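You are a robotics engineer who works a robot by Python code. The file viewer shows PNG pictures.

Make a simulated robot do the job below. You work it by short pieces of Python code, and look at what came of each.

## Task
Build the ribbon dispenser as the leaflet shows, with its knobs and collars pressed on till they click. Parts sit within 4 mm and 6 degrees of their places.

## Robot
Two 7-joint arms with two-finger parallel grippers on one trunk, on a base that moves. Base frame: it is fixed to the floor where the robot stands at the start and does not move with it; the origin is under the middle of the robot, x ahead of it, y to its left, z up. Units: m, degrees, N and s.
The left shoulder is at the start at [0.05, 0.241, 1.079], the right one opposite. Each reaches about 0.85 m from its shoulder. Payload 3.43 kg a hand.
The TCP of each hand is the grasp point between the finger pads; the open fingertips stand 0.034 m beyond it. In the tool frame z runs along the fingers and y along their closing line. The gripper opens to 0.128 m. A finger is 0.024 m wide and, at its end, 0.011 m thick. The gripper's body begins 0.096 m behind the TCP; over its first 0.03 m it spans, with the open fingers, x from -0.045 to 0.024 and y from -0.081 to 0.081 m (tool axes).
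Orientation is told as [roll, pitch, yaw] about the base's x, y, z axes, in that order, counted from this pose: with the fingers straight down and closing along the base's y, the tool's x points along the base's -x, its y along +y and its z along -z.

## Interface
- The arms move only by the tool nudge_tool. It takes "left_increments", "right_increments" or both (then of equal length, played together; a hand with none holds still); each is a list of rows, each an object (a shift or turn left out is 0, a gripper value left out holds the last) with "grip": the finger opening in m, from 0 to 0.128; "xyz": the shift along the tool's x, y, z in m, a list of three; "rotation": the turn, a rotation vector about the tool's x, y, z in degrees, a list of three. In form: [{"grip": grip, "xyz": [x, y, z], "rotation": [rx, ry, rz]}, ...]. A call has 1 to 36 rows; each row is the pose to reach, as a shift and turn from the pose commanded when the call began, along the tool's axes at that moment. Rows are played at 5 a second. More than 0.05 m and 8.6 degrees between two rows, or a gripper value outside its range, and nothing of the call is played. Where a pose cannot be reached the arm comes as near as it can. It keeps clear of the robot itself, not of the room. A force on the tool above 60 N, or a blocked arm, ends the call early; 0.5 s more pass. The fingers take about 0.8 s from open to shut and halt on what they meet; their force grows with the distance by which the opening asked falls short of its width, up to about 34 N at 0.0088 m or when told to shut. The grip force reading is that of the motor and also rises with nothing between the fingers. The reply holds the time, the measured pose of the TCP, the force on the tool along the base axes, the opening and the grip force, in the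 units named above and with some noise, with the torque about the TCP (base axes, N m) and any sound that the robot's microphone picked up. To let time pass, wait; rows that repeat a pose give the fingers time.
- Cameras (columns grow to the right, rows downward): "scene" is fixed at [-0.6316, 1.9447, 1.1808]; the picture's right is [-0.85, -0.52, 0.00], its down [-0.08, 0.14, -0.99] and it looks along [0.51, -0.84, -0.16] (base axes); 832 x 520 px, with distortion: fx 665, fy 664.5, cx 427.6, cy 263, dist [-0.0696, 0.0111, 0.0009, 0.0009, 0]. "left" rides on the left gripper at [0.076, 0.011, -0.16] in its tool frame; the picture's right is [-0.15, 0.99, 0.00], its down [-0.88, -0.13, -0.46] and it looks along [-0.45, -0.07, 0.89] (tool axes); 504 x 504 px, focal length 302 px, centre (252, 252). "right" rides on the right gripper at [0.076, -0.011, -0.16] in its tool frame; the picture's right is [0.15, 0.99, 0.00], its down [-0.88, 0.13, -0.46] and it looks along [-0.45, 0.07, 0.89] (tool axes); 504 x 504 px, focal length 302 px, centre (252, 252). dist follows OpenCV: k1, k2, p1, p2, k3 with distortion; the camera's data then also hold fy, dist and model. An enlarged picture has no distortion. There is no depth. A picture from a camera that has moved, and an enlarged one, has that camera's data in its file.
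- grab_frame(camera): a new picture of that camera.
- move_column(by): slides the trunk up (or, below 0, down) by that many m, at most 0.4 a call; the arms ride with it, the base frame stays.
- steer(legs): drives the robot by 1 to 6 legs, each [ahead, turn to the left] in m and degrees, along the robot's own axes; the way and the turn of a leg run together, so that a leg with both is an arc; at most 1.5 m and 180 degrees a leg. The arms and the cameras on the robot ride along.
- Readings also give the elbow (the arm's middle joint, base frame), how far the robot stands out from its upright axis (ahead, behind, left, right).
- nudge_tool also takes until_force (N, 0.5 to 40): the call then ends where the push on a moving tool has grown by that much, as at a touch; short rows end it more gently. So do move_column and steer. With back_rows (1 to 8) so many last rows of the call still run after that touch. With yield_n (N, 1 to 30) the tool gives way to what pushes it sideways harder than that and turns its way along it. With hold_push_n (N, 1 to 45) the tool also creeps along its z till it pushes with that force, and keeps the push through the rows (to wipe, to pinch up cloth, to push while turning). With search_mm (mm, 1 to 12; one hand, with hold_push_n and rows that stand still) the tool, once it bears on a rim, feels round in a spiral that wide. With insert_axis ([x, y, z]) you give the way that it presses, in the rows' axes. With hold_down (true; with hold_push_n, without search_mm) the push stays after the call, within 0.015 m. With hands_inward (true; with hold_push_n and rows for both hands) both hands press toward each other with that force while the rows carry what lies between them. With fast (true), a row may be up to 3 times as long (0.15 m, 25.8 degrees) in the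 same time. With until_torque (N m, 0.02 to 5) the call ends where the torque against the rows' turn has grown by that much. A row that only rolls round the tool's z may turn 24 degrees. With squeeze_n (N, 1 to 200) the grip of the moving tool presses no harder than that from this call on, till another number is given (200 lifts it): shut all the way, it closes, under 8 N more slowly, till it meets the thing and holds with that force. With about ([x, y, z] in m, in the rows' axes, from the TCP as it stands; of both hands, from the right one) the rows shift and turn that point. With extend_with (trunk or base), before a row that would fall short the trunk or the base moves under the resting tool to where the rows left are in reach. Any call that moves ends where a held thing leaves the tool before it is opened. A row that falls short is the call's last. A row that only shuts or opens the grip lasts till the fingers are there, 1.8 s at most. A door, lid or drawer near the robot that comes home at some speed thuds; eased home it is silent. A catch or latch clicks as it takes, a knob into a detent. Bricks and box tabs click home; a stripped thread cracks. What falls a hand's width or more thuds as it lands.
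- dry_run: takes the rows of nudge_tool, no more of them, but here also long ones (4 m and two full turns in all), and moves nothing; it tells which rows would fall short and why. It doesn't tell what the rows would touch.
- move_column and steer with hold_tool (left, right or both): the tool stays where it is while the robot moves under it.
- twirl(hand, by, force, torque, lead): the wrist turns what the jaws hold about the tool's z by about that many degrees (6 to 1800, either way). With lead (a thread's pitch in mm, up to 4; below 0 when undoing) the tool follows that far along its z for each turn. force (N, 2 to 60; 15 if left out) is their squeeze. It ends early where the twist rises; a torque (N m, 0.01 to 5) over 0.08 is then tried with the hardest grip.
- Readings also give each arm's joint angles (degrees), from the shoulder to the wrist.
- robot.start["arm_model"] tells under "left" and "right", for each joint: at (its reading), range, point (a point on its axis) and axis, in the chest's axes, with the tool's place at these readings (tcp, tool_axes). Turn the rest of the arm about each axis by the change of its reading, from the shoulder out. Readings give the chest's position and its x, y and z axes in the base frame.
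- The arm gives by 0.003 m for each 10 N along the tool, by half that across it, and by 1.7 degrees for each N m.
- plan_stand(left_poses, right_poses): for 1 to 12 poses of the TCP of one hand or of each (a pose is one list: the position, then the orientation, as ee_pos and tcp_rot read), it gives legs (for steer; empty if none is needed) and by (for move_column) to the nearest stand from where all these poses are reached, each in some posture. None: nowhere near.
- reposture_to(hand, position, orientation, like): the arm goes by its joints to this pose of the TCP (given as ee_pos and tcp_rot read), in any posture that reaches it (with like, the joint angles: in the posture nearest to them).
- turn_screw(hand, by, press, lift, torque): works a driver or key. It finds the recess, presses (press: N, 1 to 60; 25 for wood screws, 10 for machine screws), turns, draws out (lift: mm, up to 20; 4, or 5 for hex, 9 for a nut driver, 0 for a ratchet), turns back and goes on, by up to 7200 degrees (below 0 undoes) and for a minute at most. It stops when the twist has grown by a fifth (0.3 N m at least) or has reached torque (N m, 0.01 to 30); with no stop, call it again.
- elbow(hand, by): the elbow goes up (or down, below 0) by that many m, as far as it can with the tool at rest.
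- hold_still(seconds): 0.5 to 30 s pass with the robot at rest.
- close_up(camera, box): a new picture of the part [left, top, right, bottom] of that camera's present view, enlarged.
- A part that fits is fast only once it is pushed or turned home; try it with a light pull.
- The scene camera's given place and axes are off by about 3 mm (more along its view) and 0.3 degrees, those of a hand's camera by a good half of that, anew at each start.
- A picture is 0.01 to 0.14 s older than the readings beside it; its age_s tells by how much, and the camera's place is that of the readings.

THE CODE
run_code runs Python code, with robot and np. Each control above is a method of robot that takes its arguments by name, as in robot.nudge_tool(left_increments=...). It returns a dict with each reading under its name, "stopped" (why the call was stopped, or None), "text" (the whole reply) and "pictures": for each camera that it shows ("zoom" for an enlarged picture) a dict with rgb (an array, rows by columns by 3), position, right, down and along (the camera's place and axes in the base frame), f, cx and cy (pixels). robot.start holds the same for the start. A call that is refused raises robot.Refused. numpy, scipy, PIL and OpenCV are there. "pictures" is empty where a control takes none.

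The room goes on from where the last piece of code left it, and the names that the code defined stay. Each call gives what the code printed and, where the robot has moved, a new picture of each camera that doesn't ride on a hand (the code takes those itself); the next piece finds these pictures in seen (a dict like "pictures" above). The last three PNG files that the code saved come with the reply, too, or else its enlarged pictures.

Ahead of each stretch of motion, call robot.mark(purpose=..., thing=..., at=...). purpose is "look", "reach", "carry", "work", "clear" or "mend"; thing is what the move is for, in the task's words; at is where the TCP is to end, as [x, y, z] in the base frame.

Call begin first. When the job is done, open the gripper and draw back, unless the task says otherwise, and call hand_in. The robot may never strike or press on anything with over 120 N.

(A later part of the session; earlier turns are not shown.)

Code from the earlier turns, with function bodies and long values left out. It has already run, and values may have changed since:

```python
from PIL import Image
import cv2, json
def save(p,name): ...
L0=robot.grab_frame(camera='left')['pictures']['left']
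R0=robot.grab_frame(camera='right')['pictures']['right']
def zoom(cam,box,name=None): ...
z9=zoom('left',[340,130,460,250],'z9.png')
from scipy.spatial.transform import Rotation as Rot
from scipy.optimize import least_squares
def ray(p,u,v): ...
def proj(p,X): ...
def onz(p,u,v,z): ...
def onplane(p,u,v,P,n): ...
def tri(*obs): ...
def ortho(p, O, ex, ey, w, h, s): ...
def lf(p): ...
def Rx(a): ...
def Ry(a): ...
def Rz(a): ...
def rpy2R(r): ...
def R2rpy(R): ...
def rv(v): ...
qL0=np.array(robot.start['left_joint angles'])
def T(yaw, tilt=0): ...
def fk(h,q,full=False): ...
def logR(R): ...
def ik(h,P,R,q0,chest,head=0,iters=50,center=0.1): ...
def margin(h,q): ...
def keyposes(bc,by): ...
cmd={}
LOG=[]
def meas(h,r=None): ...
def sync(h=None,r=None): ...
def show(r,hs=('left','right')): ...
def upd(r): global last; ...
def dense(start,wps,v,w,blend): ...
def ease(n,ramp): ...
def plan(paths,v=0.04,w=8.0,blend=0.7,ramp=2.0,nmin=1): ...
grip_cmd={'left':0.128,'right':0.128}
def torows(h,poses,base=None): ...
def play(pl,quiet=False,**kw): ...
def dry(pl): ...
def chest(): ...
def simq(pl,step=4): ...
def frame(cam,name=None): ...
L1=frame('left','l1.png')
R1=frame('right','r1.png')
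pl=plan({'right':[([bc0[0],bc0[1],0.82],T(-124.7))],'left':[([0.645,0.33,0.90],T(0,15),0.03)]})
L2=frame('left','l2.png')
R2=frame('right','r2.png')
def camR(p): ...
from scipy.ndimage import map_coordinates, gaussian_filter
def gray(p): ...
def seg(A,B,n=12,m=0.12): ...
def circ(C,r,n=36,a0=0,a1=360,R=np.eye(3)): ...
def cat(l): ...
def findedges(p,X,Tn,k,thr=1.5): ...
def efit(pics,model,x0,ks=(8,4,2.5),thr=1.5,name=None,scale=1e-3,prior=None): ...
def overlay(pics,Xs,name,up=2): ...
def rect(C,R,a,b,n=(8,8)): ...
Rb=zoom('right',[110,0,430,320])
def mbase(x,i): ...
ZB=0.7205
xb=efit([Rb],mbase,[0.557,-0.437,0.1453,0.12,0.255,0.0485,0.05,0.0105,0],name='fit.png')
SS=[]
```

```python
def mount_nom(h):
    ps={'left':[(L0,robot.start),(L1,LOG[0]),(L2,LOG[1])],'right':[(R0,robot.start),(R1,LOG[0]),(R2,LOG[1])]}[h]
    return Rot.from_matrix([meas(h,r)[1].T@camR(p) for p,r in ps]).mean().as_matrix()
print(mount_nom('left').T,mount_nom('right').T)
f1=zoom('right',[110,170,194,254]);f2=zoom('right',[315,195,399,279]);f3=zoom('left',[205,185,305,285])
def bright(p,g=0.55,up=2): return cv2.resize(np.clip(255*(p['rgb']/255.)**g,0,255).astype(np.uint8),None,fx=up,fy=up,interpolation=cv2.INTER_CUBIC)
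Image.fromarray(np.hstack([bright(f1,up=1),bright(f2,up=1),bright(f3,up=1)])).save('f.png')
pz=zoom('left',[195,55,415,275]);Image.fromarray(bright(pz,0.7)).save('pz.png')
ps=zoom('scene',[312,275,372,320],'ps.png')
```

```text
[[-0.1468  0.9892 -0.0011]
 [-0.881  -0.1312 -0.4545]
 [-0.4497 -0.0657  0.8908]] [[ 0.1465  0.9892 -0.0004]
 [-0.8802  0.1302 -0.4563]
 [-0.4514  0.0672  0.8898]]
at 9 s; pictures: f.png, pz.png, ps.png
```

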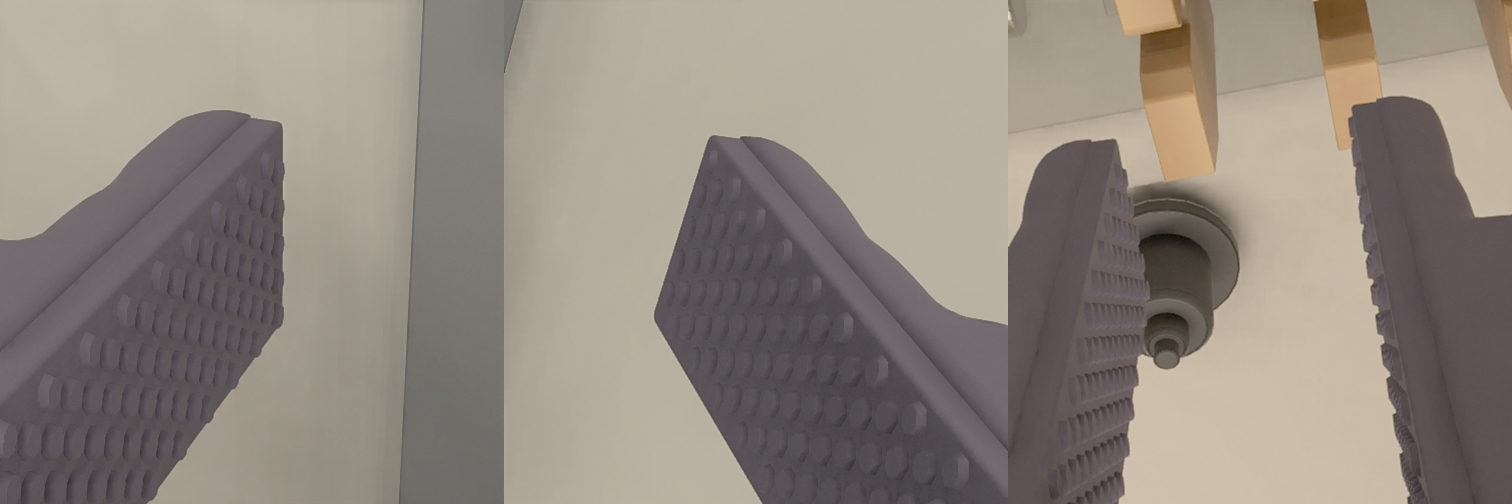

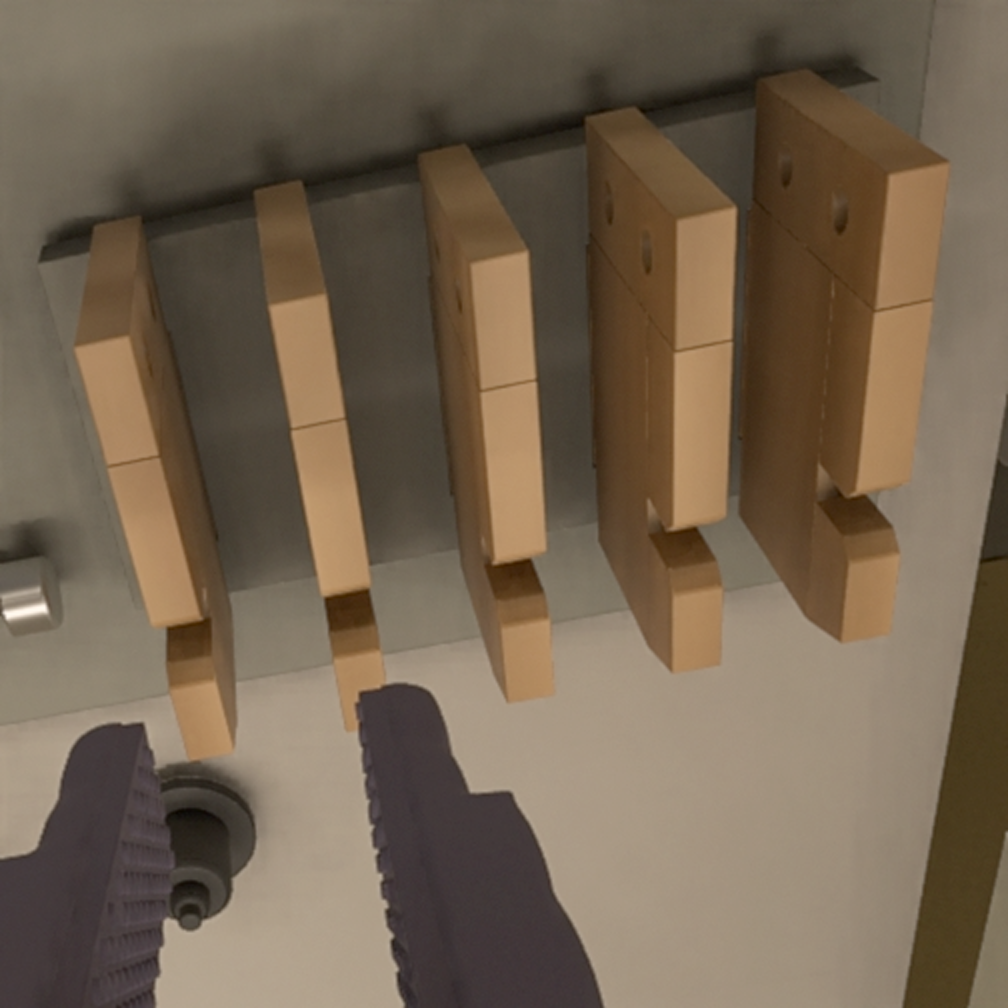

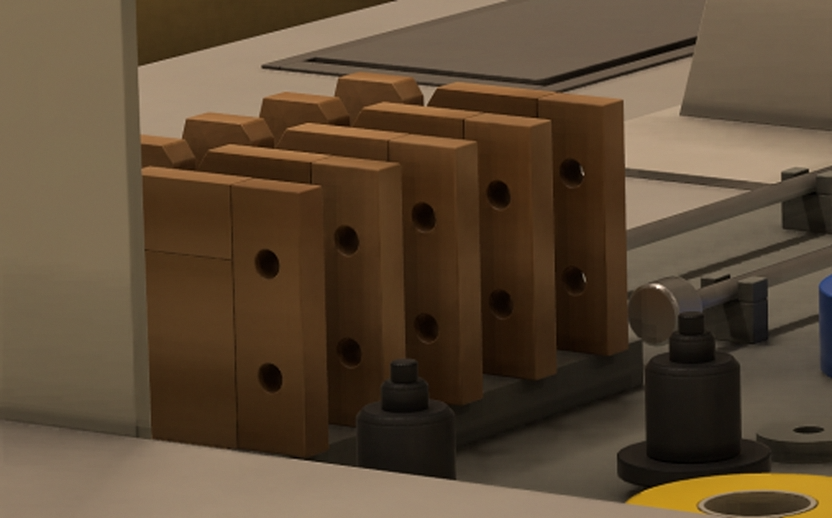

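```python
def ortho3(M):
    U,_,Vt=np.linalg.svd(M);return U@Vt
MR={'left':ortho3(np.array([[-0.1466,0.9892,0],[-0.8806,-0.1305,-0.4554],[-0.4505,-0.0668,0.8903]]).T),
    'right':ortho3(np.array([[0.1466,0.9892,0],[-0.8806,0.1305,-0.4554],[-0.4505,0.0668,0.8903]]).T)}
MP={'left':np.array([0.076,0.011,-0.16]),'right':np.array([0.076,-0.011,-0.16])}
def posed(p,h,pose):
    P,R=pose;Rc=R@MR[h];q=dict(p);q.update(position=P+R@MP[h],right=Rc[:,0],down=Rc[:,1],along=Rc[:,2]);return q
def tp(p,h): return posed(p,h,(np.zeros(3),np.eye(3)))
for nm,p,h,pts in [('f1',f1,'right',[(283,123),(283,322)]),('f2',f2,'right',[(208,135),(150,316)]),('f3',f3,'left',[(1117-1008,139),(1353-1008,103)]),
   ('L0',L0,'left',[(155.5,223),(165,251),(347,196),(346.5,227)]),('z9',z9,'left',[(26,274),(26,402)])]:
    for u,v in pts: print(nm,onz(tp(p,h),u,v,0.034)*1000)
print(f1['cx'],f1['cy'],f1['f'],(252-110)*6)
```

```text
f1 [ 13.4405 -64.4423  34.    ]
f1 [-10.0507 -64.3267  34.    ]
f2 [13.7663 65.6128 34.    ]
f2 [-9.4633 65.4696 34.    ]
f3 [ 10.0146 -16.1551  34.    ]
f3 [10.371  15.7881 34.    ]
L0 [  9.7634 -66.0001  34.    ]
L0 [-12.1674 -65.5083  34.    ]
L0 [ 9.699  64.5396 34.    ]
L0 [-12.5169  64.0931  34.    ]
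z9 [10.2934 64.0055 34.    ]
z9 [-11.519   63.8774  34.    ]
852.0 492.0 1809.8 852
at 9 s; pictures: none, as the robot has not moved
```

```python
MP['right']=np.array([0.076-0.0021,-0.011-0.0006,-0.16]);MP['left']=np.array([0.076+0.0008,0.011+0.00025,-0.16])
def cp(p,h): return posed(p,h,cmd[h])
def cz(h,box,name=None): return cp(zoom(h,[int(round(b)) for b in box],name),h)
def cf(h,name=None): return cp(frame(h,name),h)
Rb=cz('right',[110,0,430,320]);ZB=0.7225
xb=efit([Rb],mbase,xb)
ch,hd=chest()
for bc,by in [((0.525,-0.238),-15),((0.525,-0.238),-20)]:
    bc=np.array(bc);B=lambda a,b,z:np.r_[bc+Rz(by)[:2,:2]@[a,b],z]
    for nm,P,R in [('slot5',B(-0.02,-0.096,0.80),T(by,15)),('slot5up',B(-0.02,-0.096,0.90),T(by,15)),('slot5 t0',B(-0.01,-0.096,0.80),T(by,0))]:
        q,e,a=ik('left',P,R,qL0,ch,hd);print(by,nm,np.round(q),round(e,1),round(a,1),margin('left',q))
y0=xb[2]*1000-270
bc=np.array([0.525,-0.238]);by=-18
yf=by-270
pl=plan({'right':[([xb[0],xb[1],0.742],T(y0)),([xb[0]-0.005,xb[1],0.775],T(y0)),([0.52,-0.37,0.78],T(y0-50)),([0.52,-0.28,0.78],T(y0-115)),([bc[0],bc[1],0.775],T(yf)),([bc[0],bc[1],0.745],T(yf))]})
dry(pl);simq(pl)
```

```text
fit [ 0.5542 -0.4372  0.1448  0.1201  0.2502  0.0481  0.0512  0.0111 -0.    ] n 190 med|res|px 0.08
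-15 slot5 [  86.  -18.  -96.   65. -106.   84.  -91.] 0.0 0.0 j2:5
-15 slot5up [101. -18. -93.  65. -93.  88. -92.] 0.0 0.0 j2:5
-15 slot5 t0 [  85.  -22.  -93.   45.  -92.   86. -108.] 0.0 0.0 j2:1
-20 slot5 [  87.  -17.  -96.   69. -106.   83.  -93.] 0.0 0.0 j2:6
-20 slot5up [101. -16. -93.  69. -93.  87. -95.] 0.0 0.0 j2:7
-20 slot5 t0 [  86.  -21.  -93.   48.  -92.   86. -111.] 0.0 0.0 j2:2
26 rows; every row is in reach
right 0 [ 0.5575 -0.4379  0.8102] [ 84.  36. -85.  73. -95.  89. -38.] 0.0 0.0 j6:26
right 4 [ 0.5436 -0.4242  0.7755] [ 81.  38. -88.  78. -96.  85. -24.] 0.0 0.0 j6:30
right 8 [ 0.5251 -0.3815  0.7791] [ 82.  38. -90.  87. -96.  85.  16.] 0.0 0.0 j6:30
right 12 [ 0.52   -0.3378  0.78  ] [ 83.  35. -91.  91. -96.  85.  56.] 0.0 0.0 j6:30
right 16 [ 0.52   -0.2937  0.78  ] [ 83.  30. -92.  93. -96.  85.  94.] 0.0 0.0 j6:30
right 20 [ 0.5223 -0.2607  0.7777] [ 84.  25. -93.  92. -96.  84. 130.] 0.0 0.0 j6:31
right 24 [ 0.5249 -0.2385  0.7521] [ 81.  22. -94.  90. -99.  83. 157.] 0.0 0.0 j7:15
right 25 [ 0.525 -0.238  0.745] [  80.   22.  -94.   90. -100.   82.  157.] 0.0 0.0 j7:15
at 9 s; pictures: scene, 088_zoom.png
```

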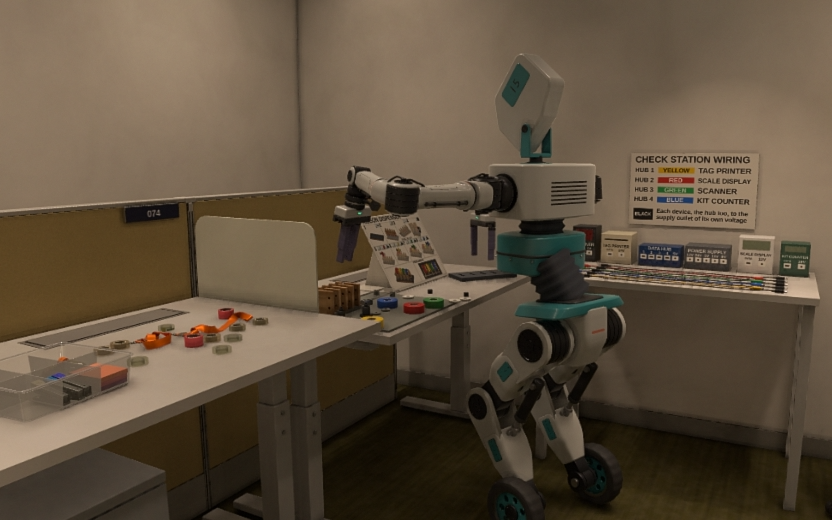

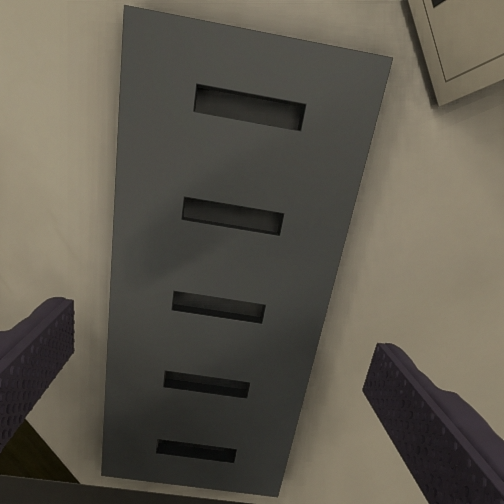

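```python
def grip(h,g,n=1,**kw):
    P,R=cmd[h];return play({h:[(P,R,g)]*n},**kw)
robot.mark(purpose='reach',thing='base',at=[xb[0],xb[1],0.742])
r=play(plan({'right':[([xb[0],xb[1],0.79],T(y0)),([xb[0],xb[1],0.742],T(y0))]},v=0.02))
if not r['stopped'] and abs(r['right_force'][2])<4:
    r=grip('right',0.0)
Rg=cf('right','r.png')
```

```text
t 10.8 stopped: None
  right P [ 0.5528 -0.432   0.7409] rot [-0.9, 0.5, -125.1] dP(mm) [-1.4  5.2 -1.1] dR [0.93 0.45 0.1 ] F [-5.4, 8.2, 3.6] Tq [0.23, 0.32, -0.09] gap 0.1279 gf 0.0 q [ 77  34 -86  70 -98  83 -39]
  chest [0.1089, -0.0185, 1.0789] [0.109, -0.0179, -19.6] ["right joints allow a turn about the tool's z of: [210.0, -130.0]"]
t 11.9 stopped: None
  right P [ 0.5531 -0.4345  0.7405] rot [-0.6, 0.3, -124.8] dP(mm) [-1.1  2.7 -1.5] dR [0.59 0.32 0.39] F [-3.7, 4.8, 0.8] Tq [0.12, 0.06, 0.2] gap 0.1206 gf 34.4 q [ 77  34 -86  70 -98  83 -39]
  chest [0.109, -0.0188, 1.0789] [0.1091, -0.018, -19.6] ["right joints allow a turn about the tool's z of: [210.0, -130.0]"]
at 12 s; pictures: scene, r.png
```

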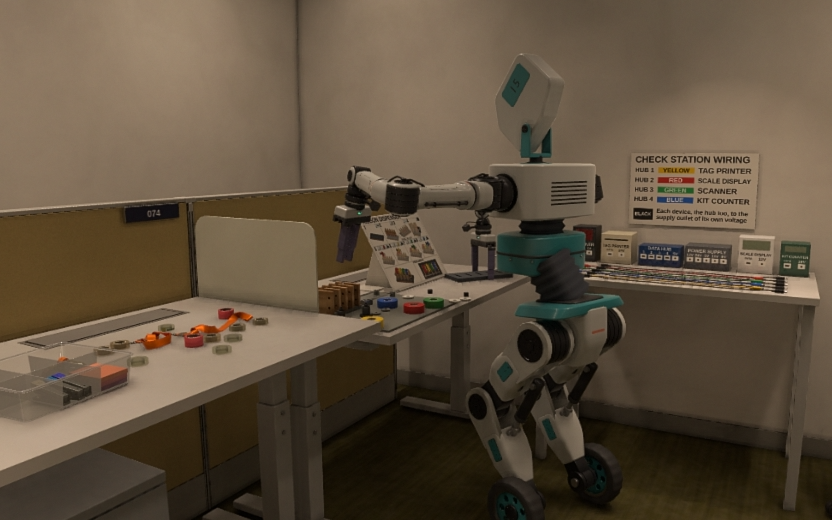

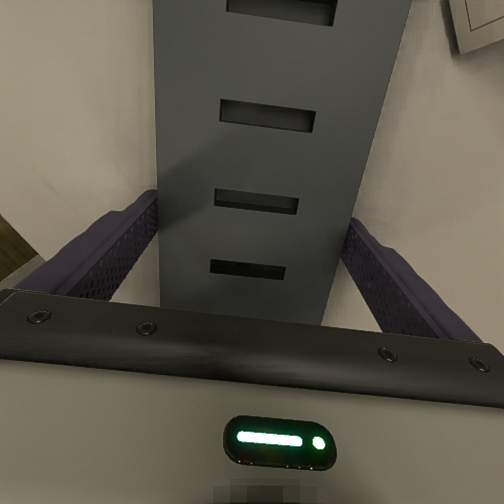

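```python
Rg0=frame('right')
def mbase2(x,i):
    cx,cy,yaw,z=x;R=Rz(yaw*1000);C=np.array([cx,cy,z])
    return cat([seg(C+R@[s*0.06,-0.09,0],C+R@[s*0.06,0.09,0],20) for s in (-1,1)]+[rect(C+R@[0,k*0.048,0],R,0.051,0.011,(8,3)) for k in range(-1,2)])
print('cmd frame');x_=efit([cp(Rg0,'right')],mbase2,[xb[0],xb[1],xb[2],0.7227],name='fit.png')
print('given cam');x_=efit([Rg0],mbase2,[xb[0],xb[1],xb[2],0.7227])
print('meas');x_=efit([posed(Rg0,'right',meas('right'))],mbase2,[xb[0],xb[1],xb[2],0.7227])
print('leaflet corner',onz(R2,390,66,0.705),onz(Rg0,457,54,0.705),onz(Rb,439,106,0.705),onz(cp(Rg0,'right'),457,54,0.705))
print(torows('right',[(cmd['right'][0]+[0,0,-0.01],cmd['right'][1],None)]))
```

```text
cmd frame
fit [ 0.558  -0.4308  0.1465  0.7242] n 64 med|res|px 0.11
given cam
numpy/_core/fromnumeric.py:3860: RuntimeWarning: Mean of empty slice.
  return _methods._mean(a, axis=axis, dtype=dtype,
numpy/_core/_methods.py:144: RuntimeWarning: invalid value encountered in scalar divide
  ret = ret.dtype.type(ret / rcount)
fit [ 0.3219 -0.7588  0.1489  0.724 ] n 0 med|res|px nan
meas
fit [ 0.0907 -1.079   0.151   0.724 ] n 0 med|res|px nan
leaflet corner [ 0.6992 -0.3957  0.705 ] [ 0.6973 -0.3957  0.705 ] [ 0.6955 -0.3989  0.705 ] [ 0.6975 -0.4017  0.705 ]
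[{'xyz': [0.0, 0.0, 0.010000000000000009], 'rotation': [0.0, 0.0, 0.0]}]
at 12 s; pictures: fit.png
```

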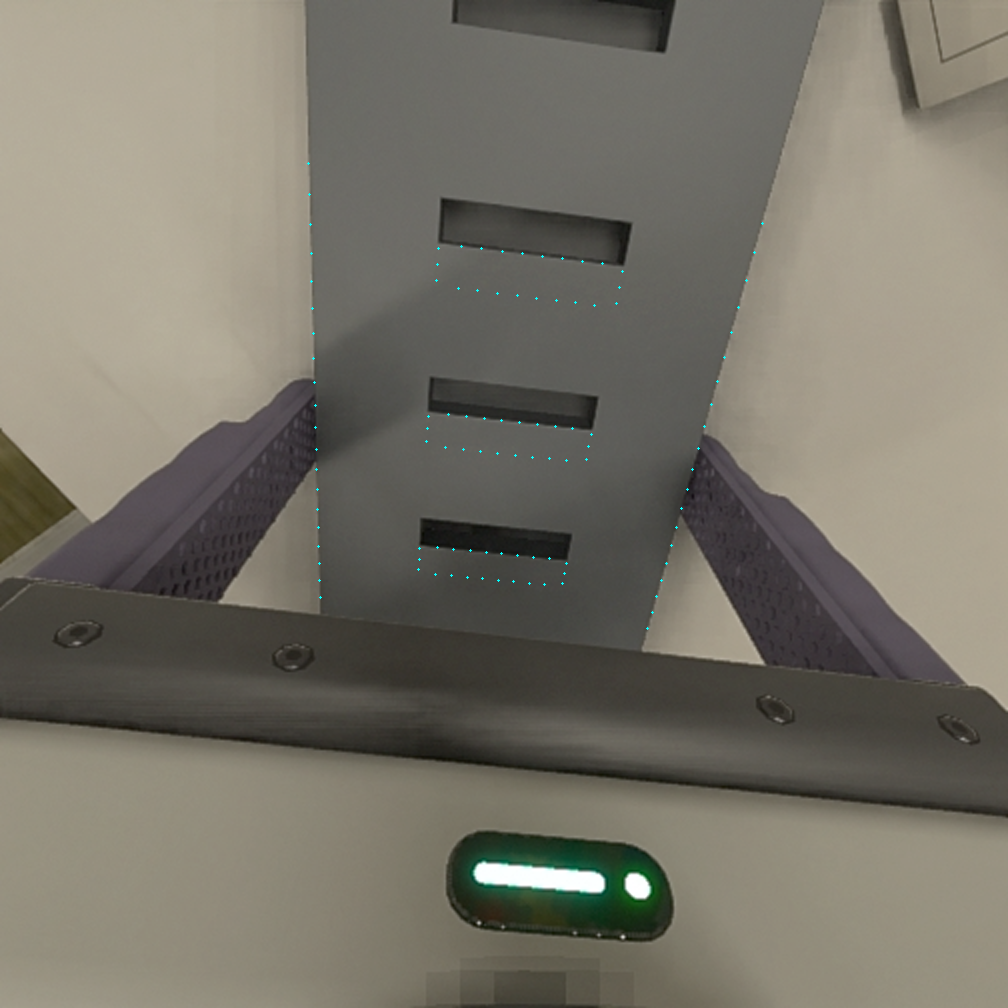

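```python
z5b=zoom('scene',[430,250,530,310],'z5b.png')
def mbase3(x,i):
    cx,cy,yaw,z,rx,ry=x;R=Rz(yaw*1000)@Rx(rx*1000)@Ry(ry*1000);C=np.array([cx,cy,z])
    return cat([seg(C+R@[s*0.06,-0.09,0],C+R@[s*0.06,0.09,0],20) for s in (-1,1)]+[rect(C+R@[0,k*0.048,0],R,0.051,0.011,(8,3)) for k in range(-1,2)])
x_=efit([cp(Rg0,'right')],mbase3,[0.5645,-0.422,0.1465,0.7242,0,0],name='fit.png',ks=(4,3,2))
print('in tool',cmd['right'][1].T@(np.r_[x_[:2],x_[3]]-cmd['right'][0]))
```

```text
fit [ 0.564  -0.4215  0.1465  0.7242  0.0002  0.0003] n 106 med|res|px 0.13
in tool [ 0.0184 -0.001   0.0178]
at 12 s; pictures: z5b.png, fit.png
```

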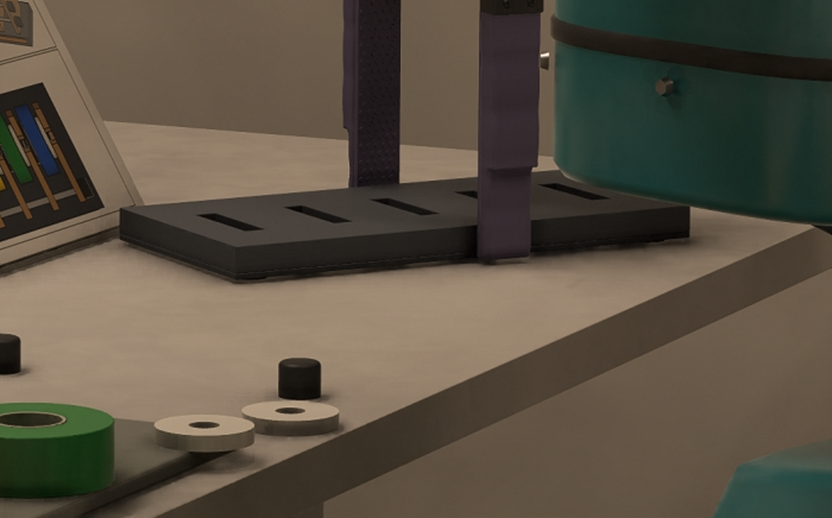

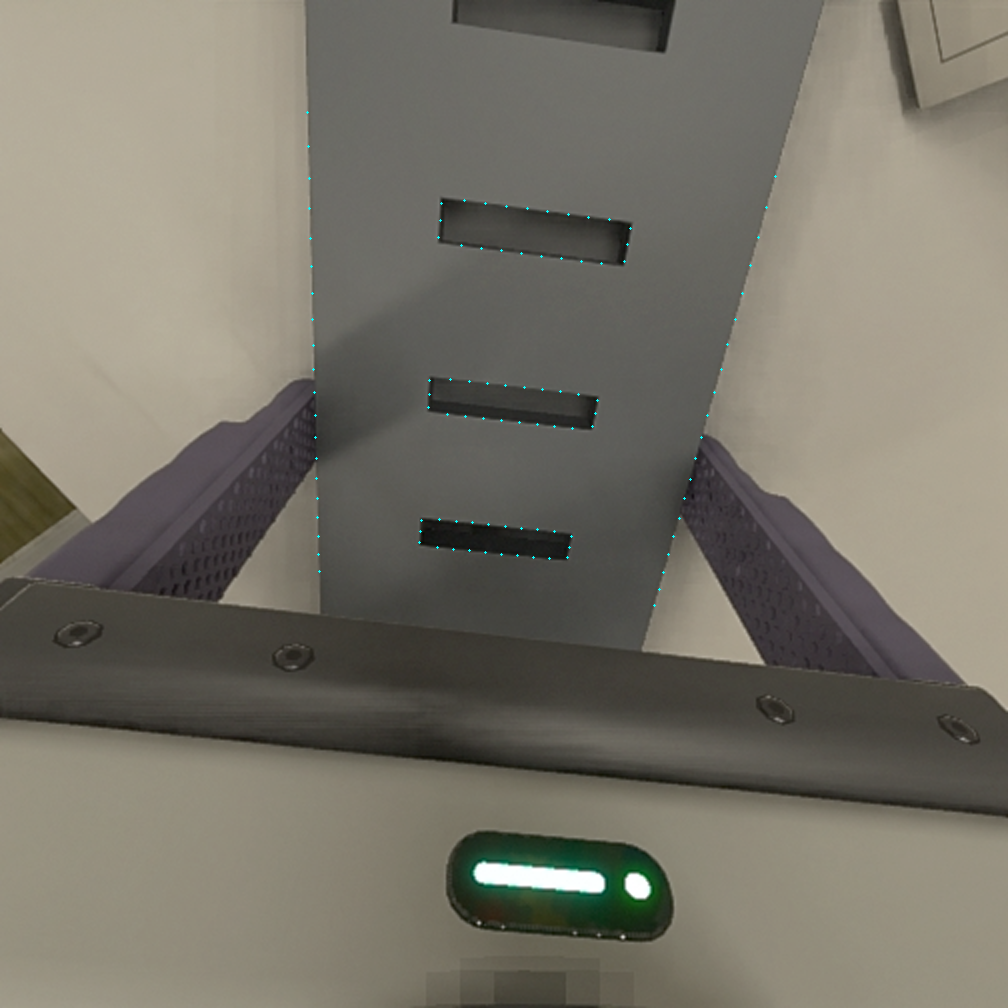

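```python
sv=dict(cmd);cmd['right']=(np.array([0.558,-0.438,0.82]),T(-124.7));g_=grip_cmd['right'];grip_cmd['right']=0.128
p_=plan({'right':[([xb[0],xb[1],0.79],T(y0)),([xb[0],xb[1],0.742],T(y0))]},v=0.02)
for row in torows('right',p_['right']): print(row)
cmd.update(sv);grip_cmd['right']=g_
print(LOG[-2]['text']);print(LOG[-3]['text'])
ch,hd=chest()
for r in (LOG[-3],LOG[-2],LOG[-1]):
    p,R=fk('right',r['right_joint angles']);A=np.array(r['chest axes']).T;print(np.array(r['chest position'])+A@p,R2rpy(A@R),r['right_ee_pos'])
```

```text
{'xyz': [-0.0002318425709038956, -0.0005622332830842363, 0.00485142280604689], 'rotation': [0.0, 0.0, 0.0766961772786721]}
{'xyz': [-0.000872090640956619, -0.002114876410749214, 0.01941506482346267], 'rotation': [0.0, 0.0, 0.2884978341510482]}
{'xyz': [-0.0013750444201748636, -0.0033345719715221827, 0.03889272305116964], 'rotation': [0.0, 0.0, 0.45488083268339724]}
{'xyz': [-0.0014794439360138953, -0.003587747573887973, 0.058437962901593754], 'rotation': [0.0, 0.0, 0.48941739574709914]}
{'xyz': [-0.0014846112171501306, -0.003600278566045744, 0.07310929361842888], 'rotation': [0.0, 0.0, 0.4911267922502657]}
{'xyz': [-0.0014847837588906614, -0.0036006969909660905, 0.07799999999999996], 'rotation': [0.0, 0.0, 0.49118387107115286]}
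time: 10.8
left_ee_pos: [0.6441, 0.3322, 0.9009]
left_tcp_rot: [-0.1, -14.9, -0.3]
left_force: [0.2, 0.3, 0.1]
left_wrist_torque: [-0.03, -0.02, -0.03]
left_finger_gap: 0.0303
left_grasp_force: 0.1
left_joint angles: [94.8, 95.8, -85.2, 111.2, -95.5, 86.9, -145.3]
left_elbow: [0.3299, 0.4863, 1.0786]
right_ee_pos: [0.5528, -0.432, 0.7409]
right_tcp_rot: [-0.9, 0.5, -125.1]
right_force: [-5.4, 8.2, 3.6]
right_wrist_torque: [0.23, 0.32, -0.09]
right_finger_gap: 0.1279
right_grasp_force: 0.0
right_joint angles: [76.7, 34.3, -86.4, 69.8, -97.9, 82.8, -39.2]
right_elbow: [0.2625, -0.4973, 1.0182]
right joints allow a turn about the tool's z of: [210.0, -130.0]
trunk travel left (down, up): [-0.25, 0.151]
robot x, y, heading: [0.109, -0.0179, -19.6]
stands out: [0.642, 0.28, 0.607, 0.463]
chest position: [0.1089, -0.0185, 1.0789]
chest axes: [[0.9405, -0.3398, 0.0006], [0.3398, 0.9405, -0.0004], [-0.0005, 0.0006, 1.0]]
time: 9.2
left_ee_pos: [0.6454, 0.3313, 0.9]
left_tcp_rot: [-0.1, -14.9, -0.3]
left_force: [0.4, -0.2, -0.8]
left_mean force: [-0.07, -0.2, 0.61]
left_wrist_torque: [-0.01, -0.04, -0.02]
left_finger_gap: 0.0303
left_grasp_force: 0.0
left_joint angles: [94.9, 95.8, -85.2, 111.2, -95.5, 87.0, -145.3]
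left_elbow: [0.3299, 0.4863, 1.0786]
right_ee_pos: [0.5584, -0.4384, 0.8197]
right_tcp_rot: [0.0, 0.1, -124.5]
right_force: [-0.5, 0.1, -0.7]
right_mean force: [-0.17, 0.48, -0.37]
right_wrist_torque: [-0.02, 0.01, 0.0]
right_finger_gap: 0.1279
right_grasp_force: 0.2
right_joint angles: [84.1, 35.5, -84.3, 72.4, -95.2, 90.6, -38.8]
right_elbow: [0.2633, -0.5086, 1.0531]
trunk travel left (down, up): [-0.25, 0.151]
robot x, y, heading: [0.1091, -0.018, -19.6]
stands out: [0.647, 0.28, 0.606, 0.47]
chest position: [0.109, -0.0192, 1.079]
chest axes: [[0.9404, -0.3399, 0.0], [0.3399, 0.9404, 0.0], [0.0, 0.0, 1.0]]
[ 0.5587 -0.4386  0.8197] [   0.0125    0.1164 -124.4466] [0.5584, -0.4384, 0.8197]
[ 0.5543 -0.4337  0.7411] [  -0.9532    0.4667 -125.0706] [0.5528, -0.432, 0.7409]
[ 0.555  -0.4349  0.7405] [  -0.5619    0.3082 -124.8147] [0.5531, -0.4345, 0.7405]
at 12 s; pictures: none, as the robot has not moved
```

```python
robot.mark(purpose='carry',thing='base',at=[0.52,-0.255,0.742])
P,R=cmd['right']
r=play(plan({'right':[([P[0]-0.003,P[1],0.757],R),([P[0]-0.018,P[1]-0.002,0.772],R)]},v=0.02))
Rg1=frame('right')
def base_in_tool(p,x0):
    # base pose in a frame that rides with the tool (tool at origin, T(0))
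    return efit([posed(p,'right',(np.zeros(3),T(0)))],mbase3,x0,ks=(6,3,2),name='fit.png')
xt=base_in_tool(Rg1,[-0.0184,-0.001,0.2717,-0.0178,0,0])
```

```text
t 13.7 stopped: None
  right P [ 0.5382 -0.439   0.7704] rot [-0.2, -0.1, -125.4] dP(mm) [ 2.   0.2 -1.6] dR [ 0.03  0.22 -0.21] F [-0.1, -0.5, -10.9] Tq [-0.14, 0.11, -0.01] gap 0.1203 gf 33.0 q [ 79  39 -86  77 -98  86 -36]
  chest [0.1085, -0.02, 1.0782] [0.1091, -0.018, -19.6] ["right joints allow a turn about the tool's z of: [210.0, -130.0]"]
fit [-0.0195 -0.0003  0.2705 -0.0222  0.012  -0.002 ] n 106 med|res|px 0.15
at 14 s; pictures: scene, fit.png
```

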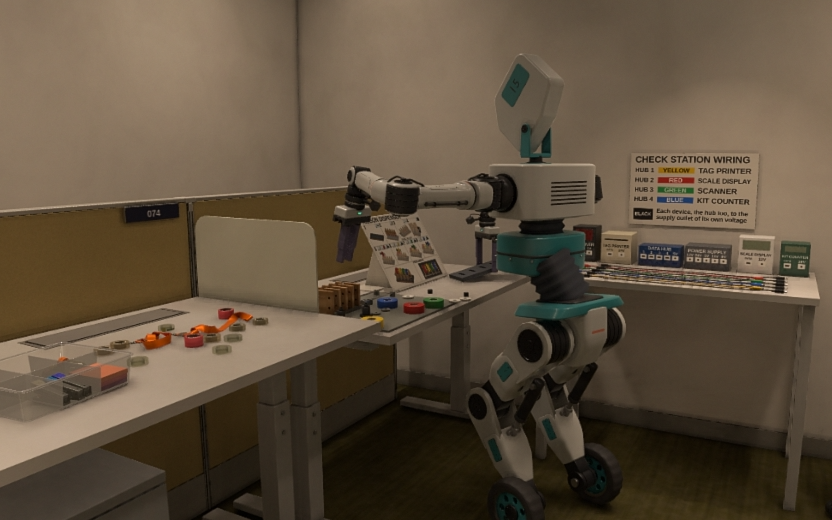

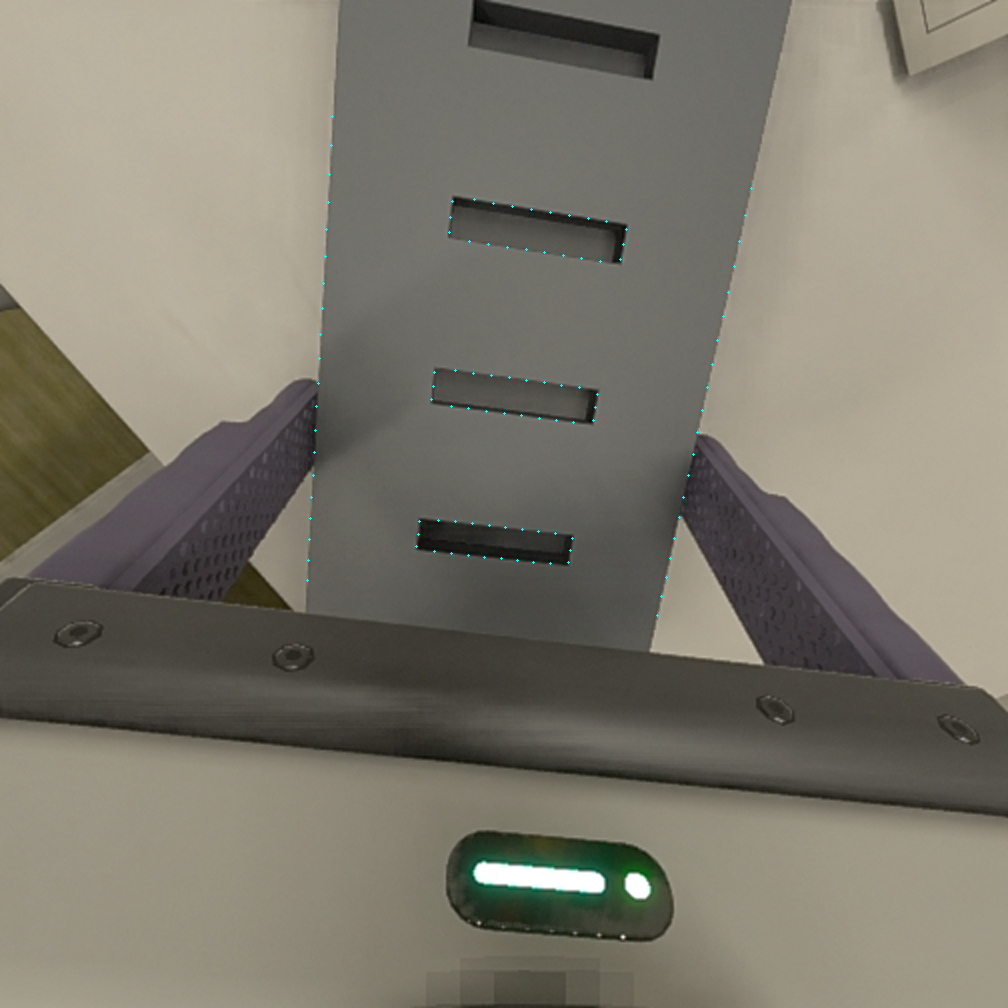

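```python
robot.mark(purpose='mend',thing='base',at=[0.536,-0.439,0.742])
P,R=cmd['right']
r=play(plan({'right':[([P[0],P[1],0.742],R)]},v=0.008))
r=grip('right',0.128)
Rg2=frame('right')
xt=base_in_tool(Rg2,[-0.0195,-0.0003,0.2705,-0.018,0,0])
```

```text
t 15.1 stopped: None
  right P [ 0.537  -0.4403  0.7425] rot [-0.2, 0.5, -125.3] dP(mm) [ 0.8 -1.1  0.5] dR [ 0.52 -0.13 -0.11] F [-0.7, -0.4, -7.2] Tq [0.26, 0.05, 0.07] gap 0.1201 gf 31.8 q [ 76  38 -86  76 -99  82 -37]
  chest [0.1083, -0.02, 1.0782] [0.1091, -0.018, -19.6] ["right joints allow a turn about the tool's z of: [210.0, -130.0]"]
t 16.4 stopped: None
  right P [ 0.5378 -0.4401  0.7407] rot [-0.1, 0.0, -125.2] dP(mm) [ 1.6 -0.9 -1.3] dR [ 0.06  0.08 -0.01] F [0.1, -0.8, 0.3] Tq [0.0, 0.01, 0.04] gap 0.1278 gf 0.1 q [ 76  38 -86  76 -99  83 -37]
  chest [0.1081, -0.0183, 1.0796] [0.1091, -0.018, -19.6] ["right joints allow a turn about the tool's z of: [210.0, -130.0]"]
fit [-0.0186 -0.0003  0.2703 -0.019  -0.0002  0.    ] n 105 med|res|px 0.12
at 16 s; pictures: scene, fit.png
```

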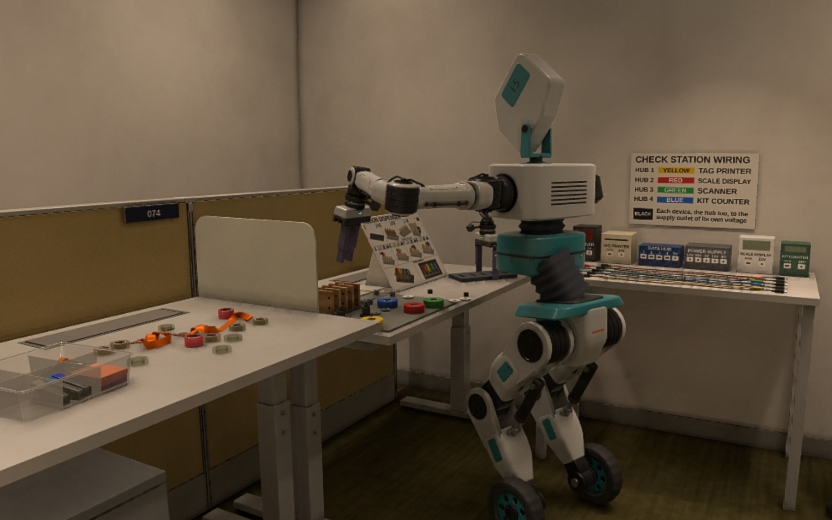

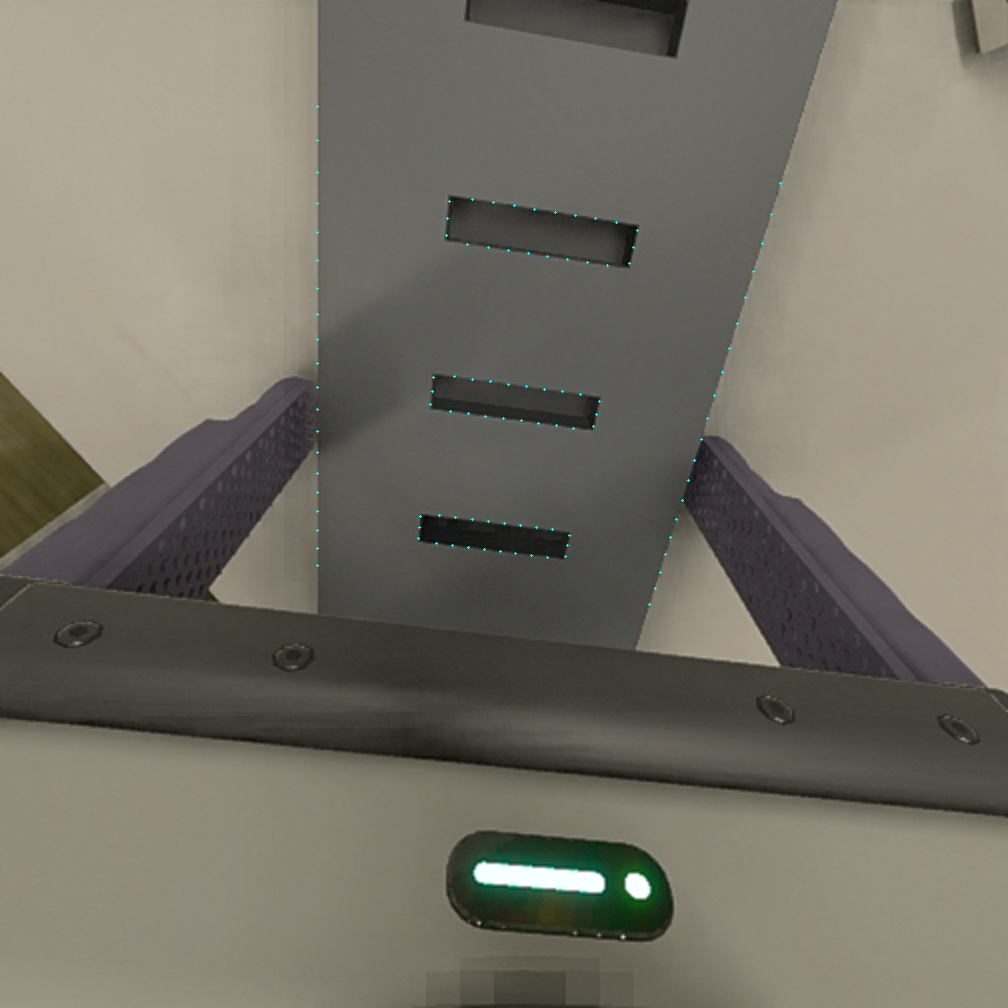

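```python
P,R=cmd['right'];Pn=P+R@[0.0186,-0.0003,0.0]
robot.mark(purpose='mend',thing='base',at=[float(x) for x in Pn])
r=play(plan({'right':[(Pn,R)]},v=0.01))
xt=base_in_tool(frame('right'),[0,0,0.2703,-0.019,0,0])
if abs(xt[0])<0.003 and abs(xt[1])<0.002:
    r=grip('right',0.0)
    xt=base_in_tool(frame('right'),xt)
```

```text
t 17.5 stopped: None
  right P [ 0.5476 -0.4244  0.7408] rot [-0.2, 0.0, -125.2] dP(mm) [ 0.9 -0.6 -1.2] dR [ 0.12  0.16 -0.01] F [-0.3, -0.5, 0.4] Tq [-0.02, 0.0, 0.02] gap 0.1278 gf 0.0 q [ 76  35 -86  74 -99  83 -36]
  chest [0.1082, -0.0183, 1.0796] [0.1091, -0.018, -19.6] ["right joints allow a turn about the tool's z of: [210.0, -130.0]"]
fit [-0.0007 -0.0007  0.2704 -0.0181 -0.0003 -0.0001] n 105 med|res|px 0.1
t 18.5 stopped: None
  right P [ 0.5474 -0.4243  0.7408] rot [-0.2, 0.0, -125.2] dP(mm) [ 0.7 -0.5 -1.2] dR [ 0.12  0.16 -0.01] F [-0.1, -0.4, -0.5] Tq [-0.03, 0.0, 0.0] gap 0.1199 gf 34.2 q [ 76  35 -86  74 -99  83 -36]
  chest [0.1081, -0.0183, 1.0796] [0.1091, -0.018, -19.6] ["right joints allow a turn about the tool's z of: [210.0, -130.0]"]
fit [-0.0005 -0.0004  0.2703 -0.0182 -0.0002 -0.0002] n 105 med|res|px 0.12
at 19 s; pictures: scene, fit.png
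```

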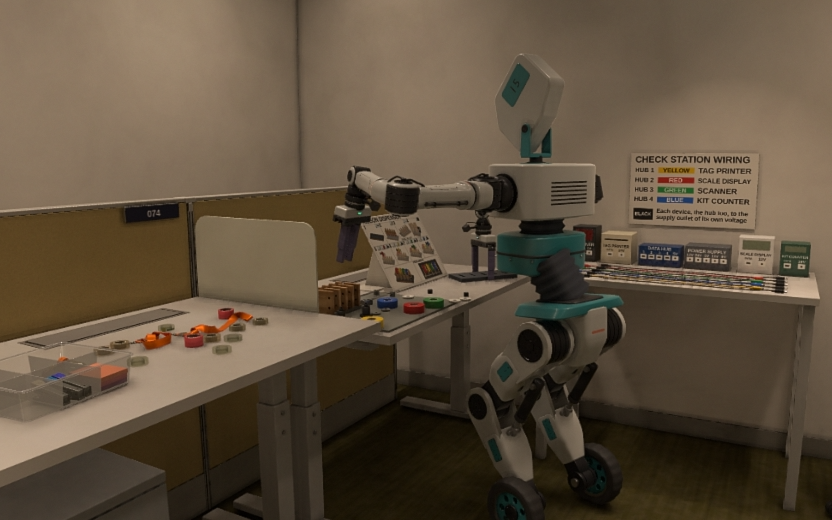

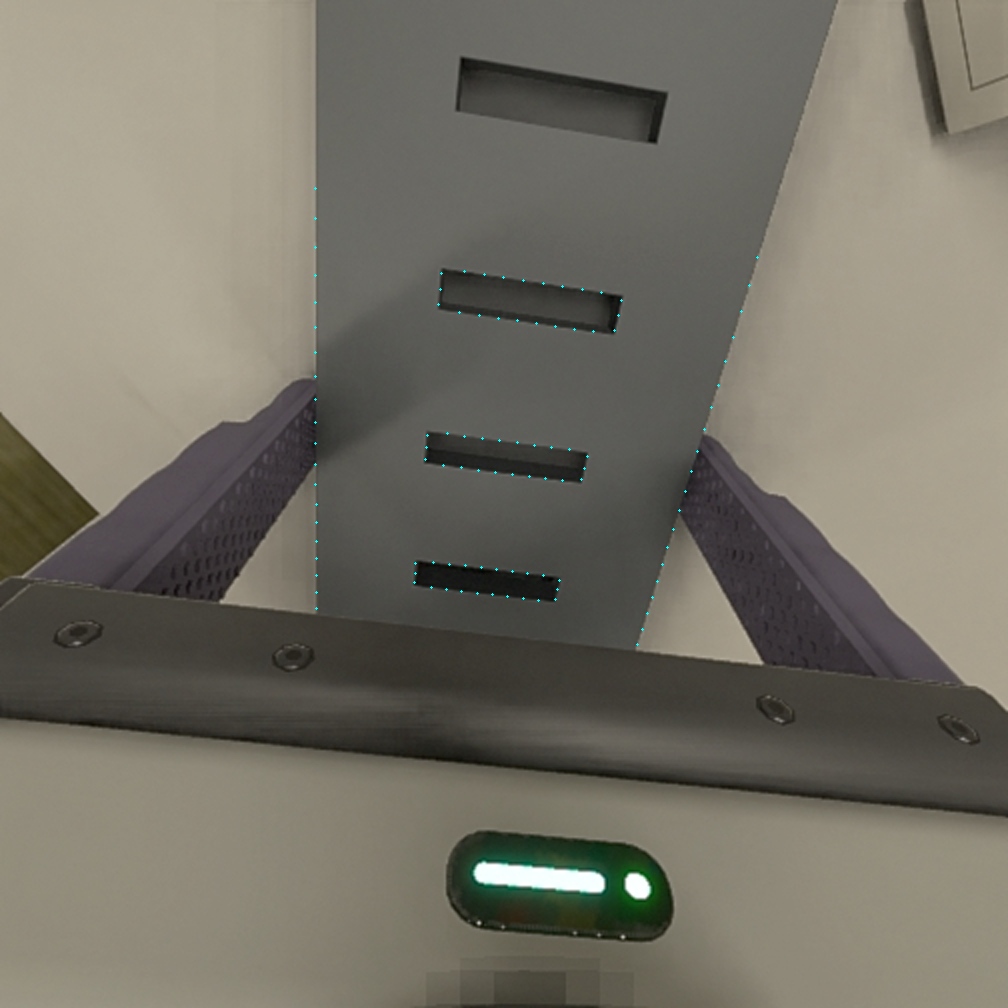

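```python
P,R=cmd['right'];bc=np.array([0.525,-0.238]);by=-18;yf=by-270
robot.mark(purpose='carry',thing='base',at=[bc[0],bc[1],0.742])
pl=plan({'right':[([P[0]-0.002,P[1],0.76],T(y0),None,0.012),([0.53,-0.41,0.772],T(y0-8),None,0.015),([0.518,-0.36,0.772],T(y0-52)),([0.518,-0.28,0.772],T(y0-115)),([bc[0],bc[1],0.77],T(yf)),([bc[0],bc[1],0.75],T(yf),None,0.01)]},w=6.5,ramp=3)
r=play(pl)
xt=base_in_tool(frame('right'),xt)
zb=zoom('scene',[405,255,505,317],'zb.png')
```

```text
t 26.0 stopped: None
  right P [ 0.5255 -0.2367  0.749 ] rot [0.2, -0.1, 72.4] dP(mm) [ 0.5  1.3 -1. ] dR [0.16 0.16 0.4 ] F [-0.3, 1.3, -10.3] Tq [0.03, 0.0, -0.01] gap 0.1199 gf 33.4 q [  71   21  -81   89 -107   91  155]
  chest [0.1098, -0.0197, 1.0775] [0.1091, -0.018, -19.6] ["right joints allow a turn about the tool's z of: [20.0, -330.0]"]
fit [-0.0005 -0.0004  0.2703 -0.0181 -0.0003 -0.0002] n 106 med|res|px 0.11
at 26 s; pictures: scene, fit.png, zb.png
```

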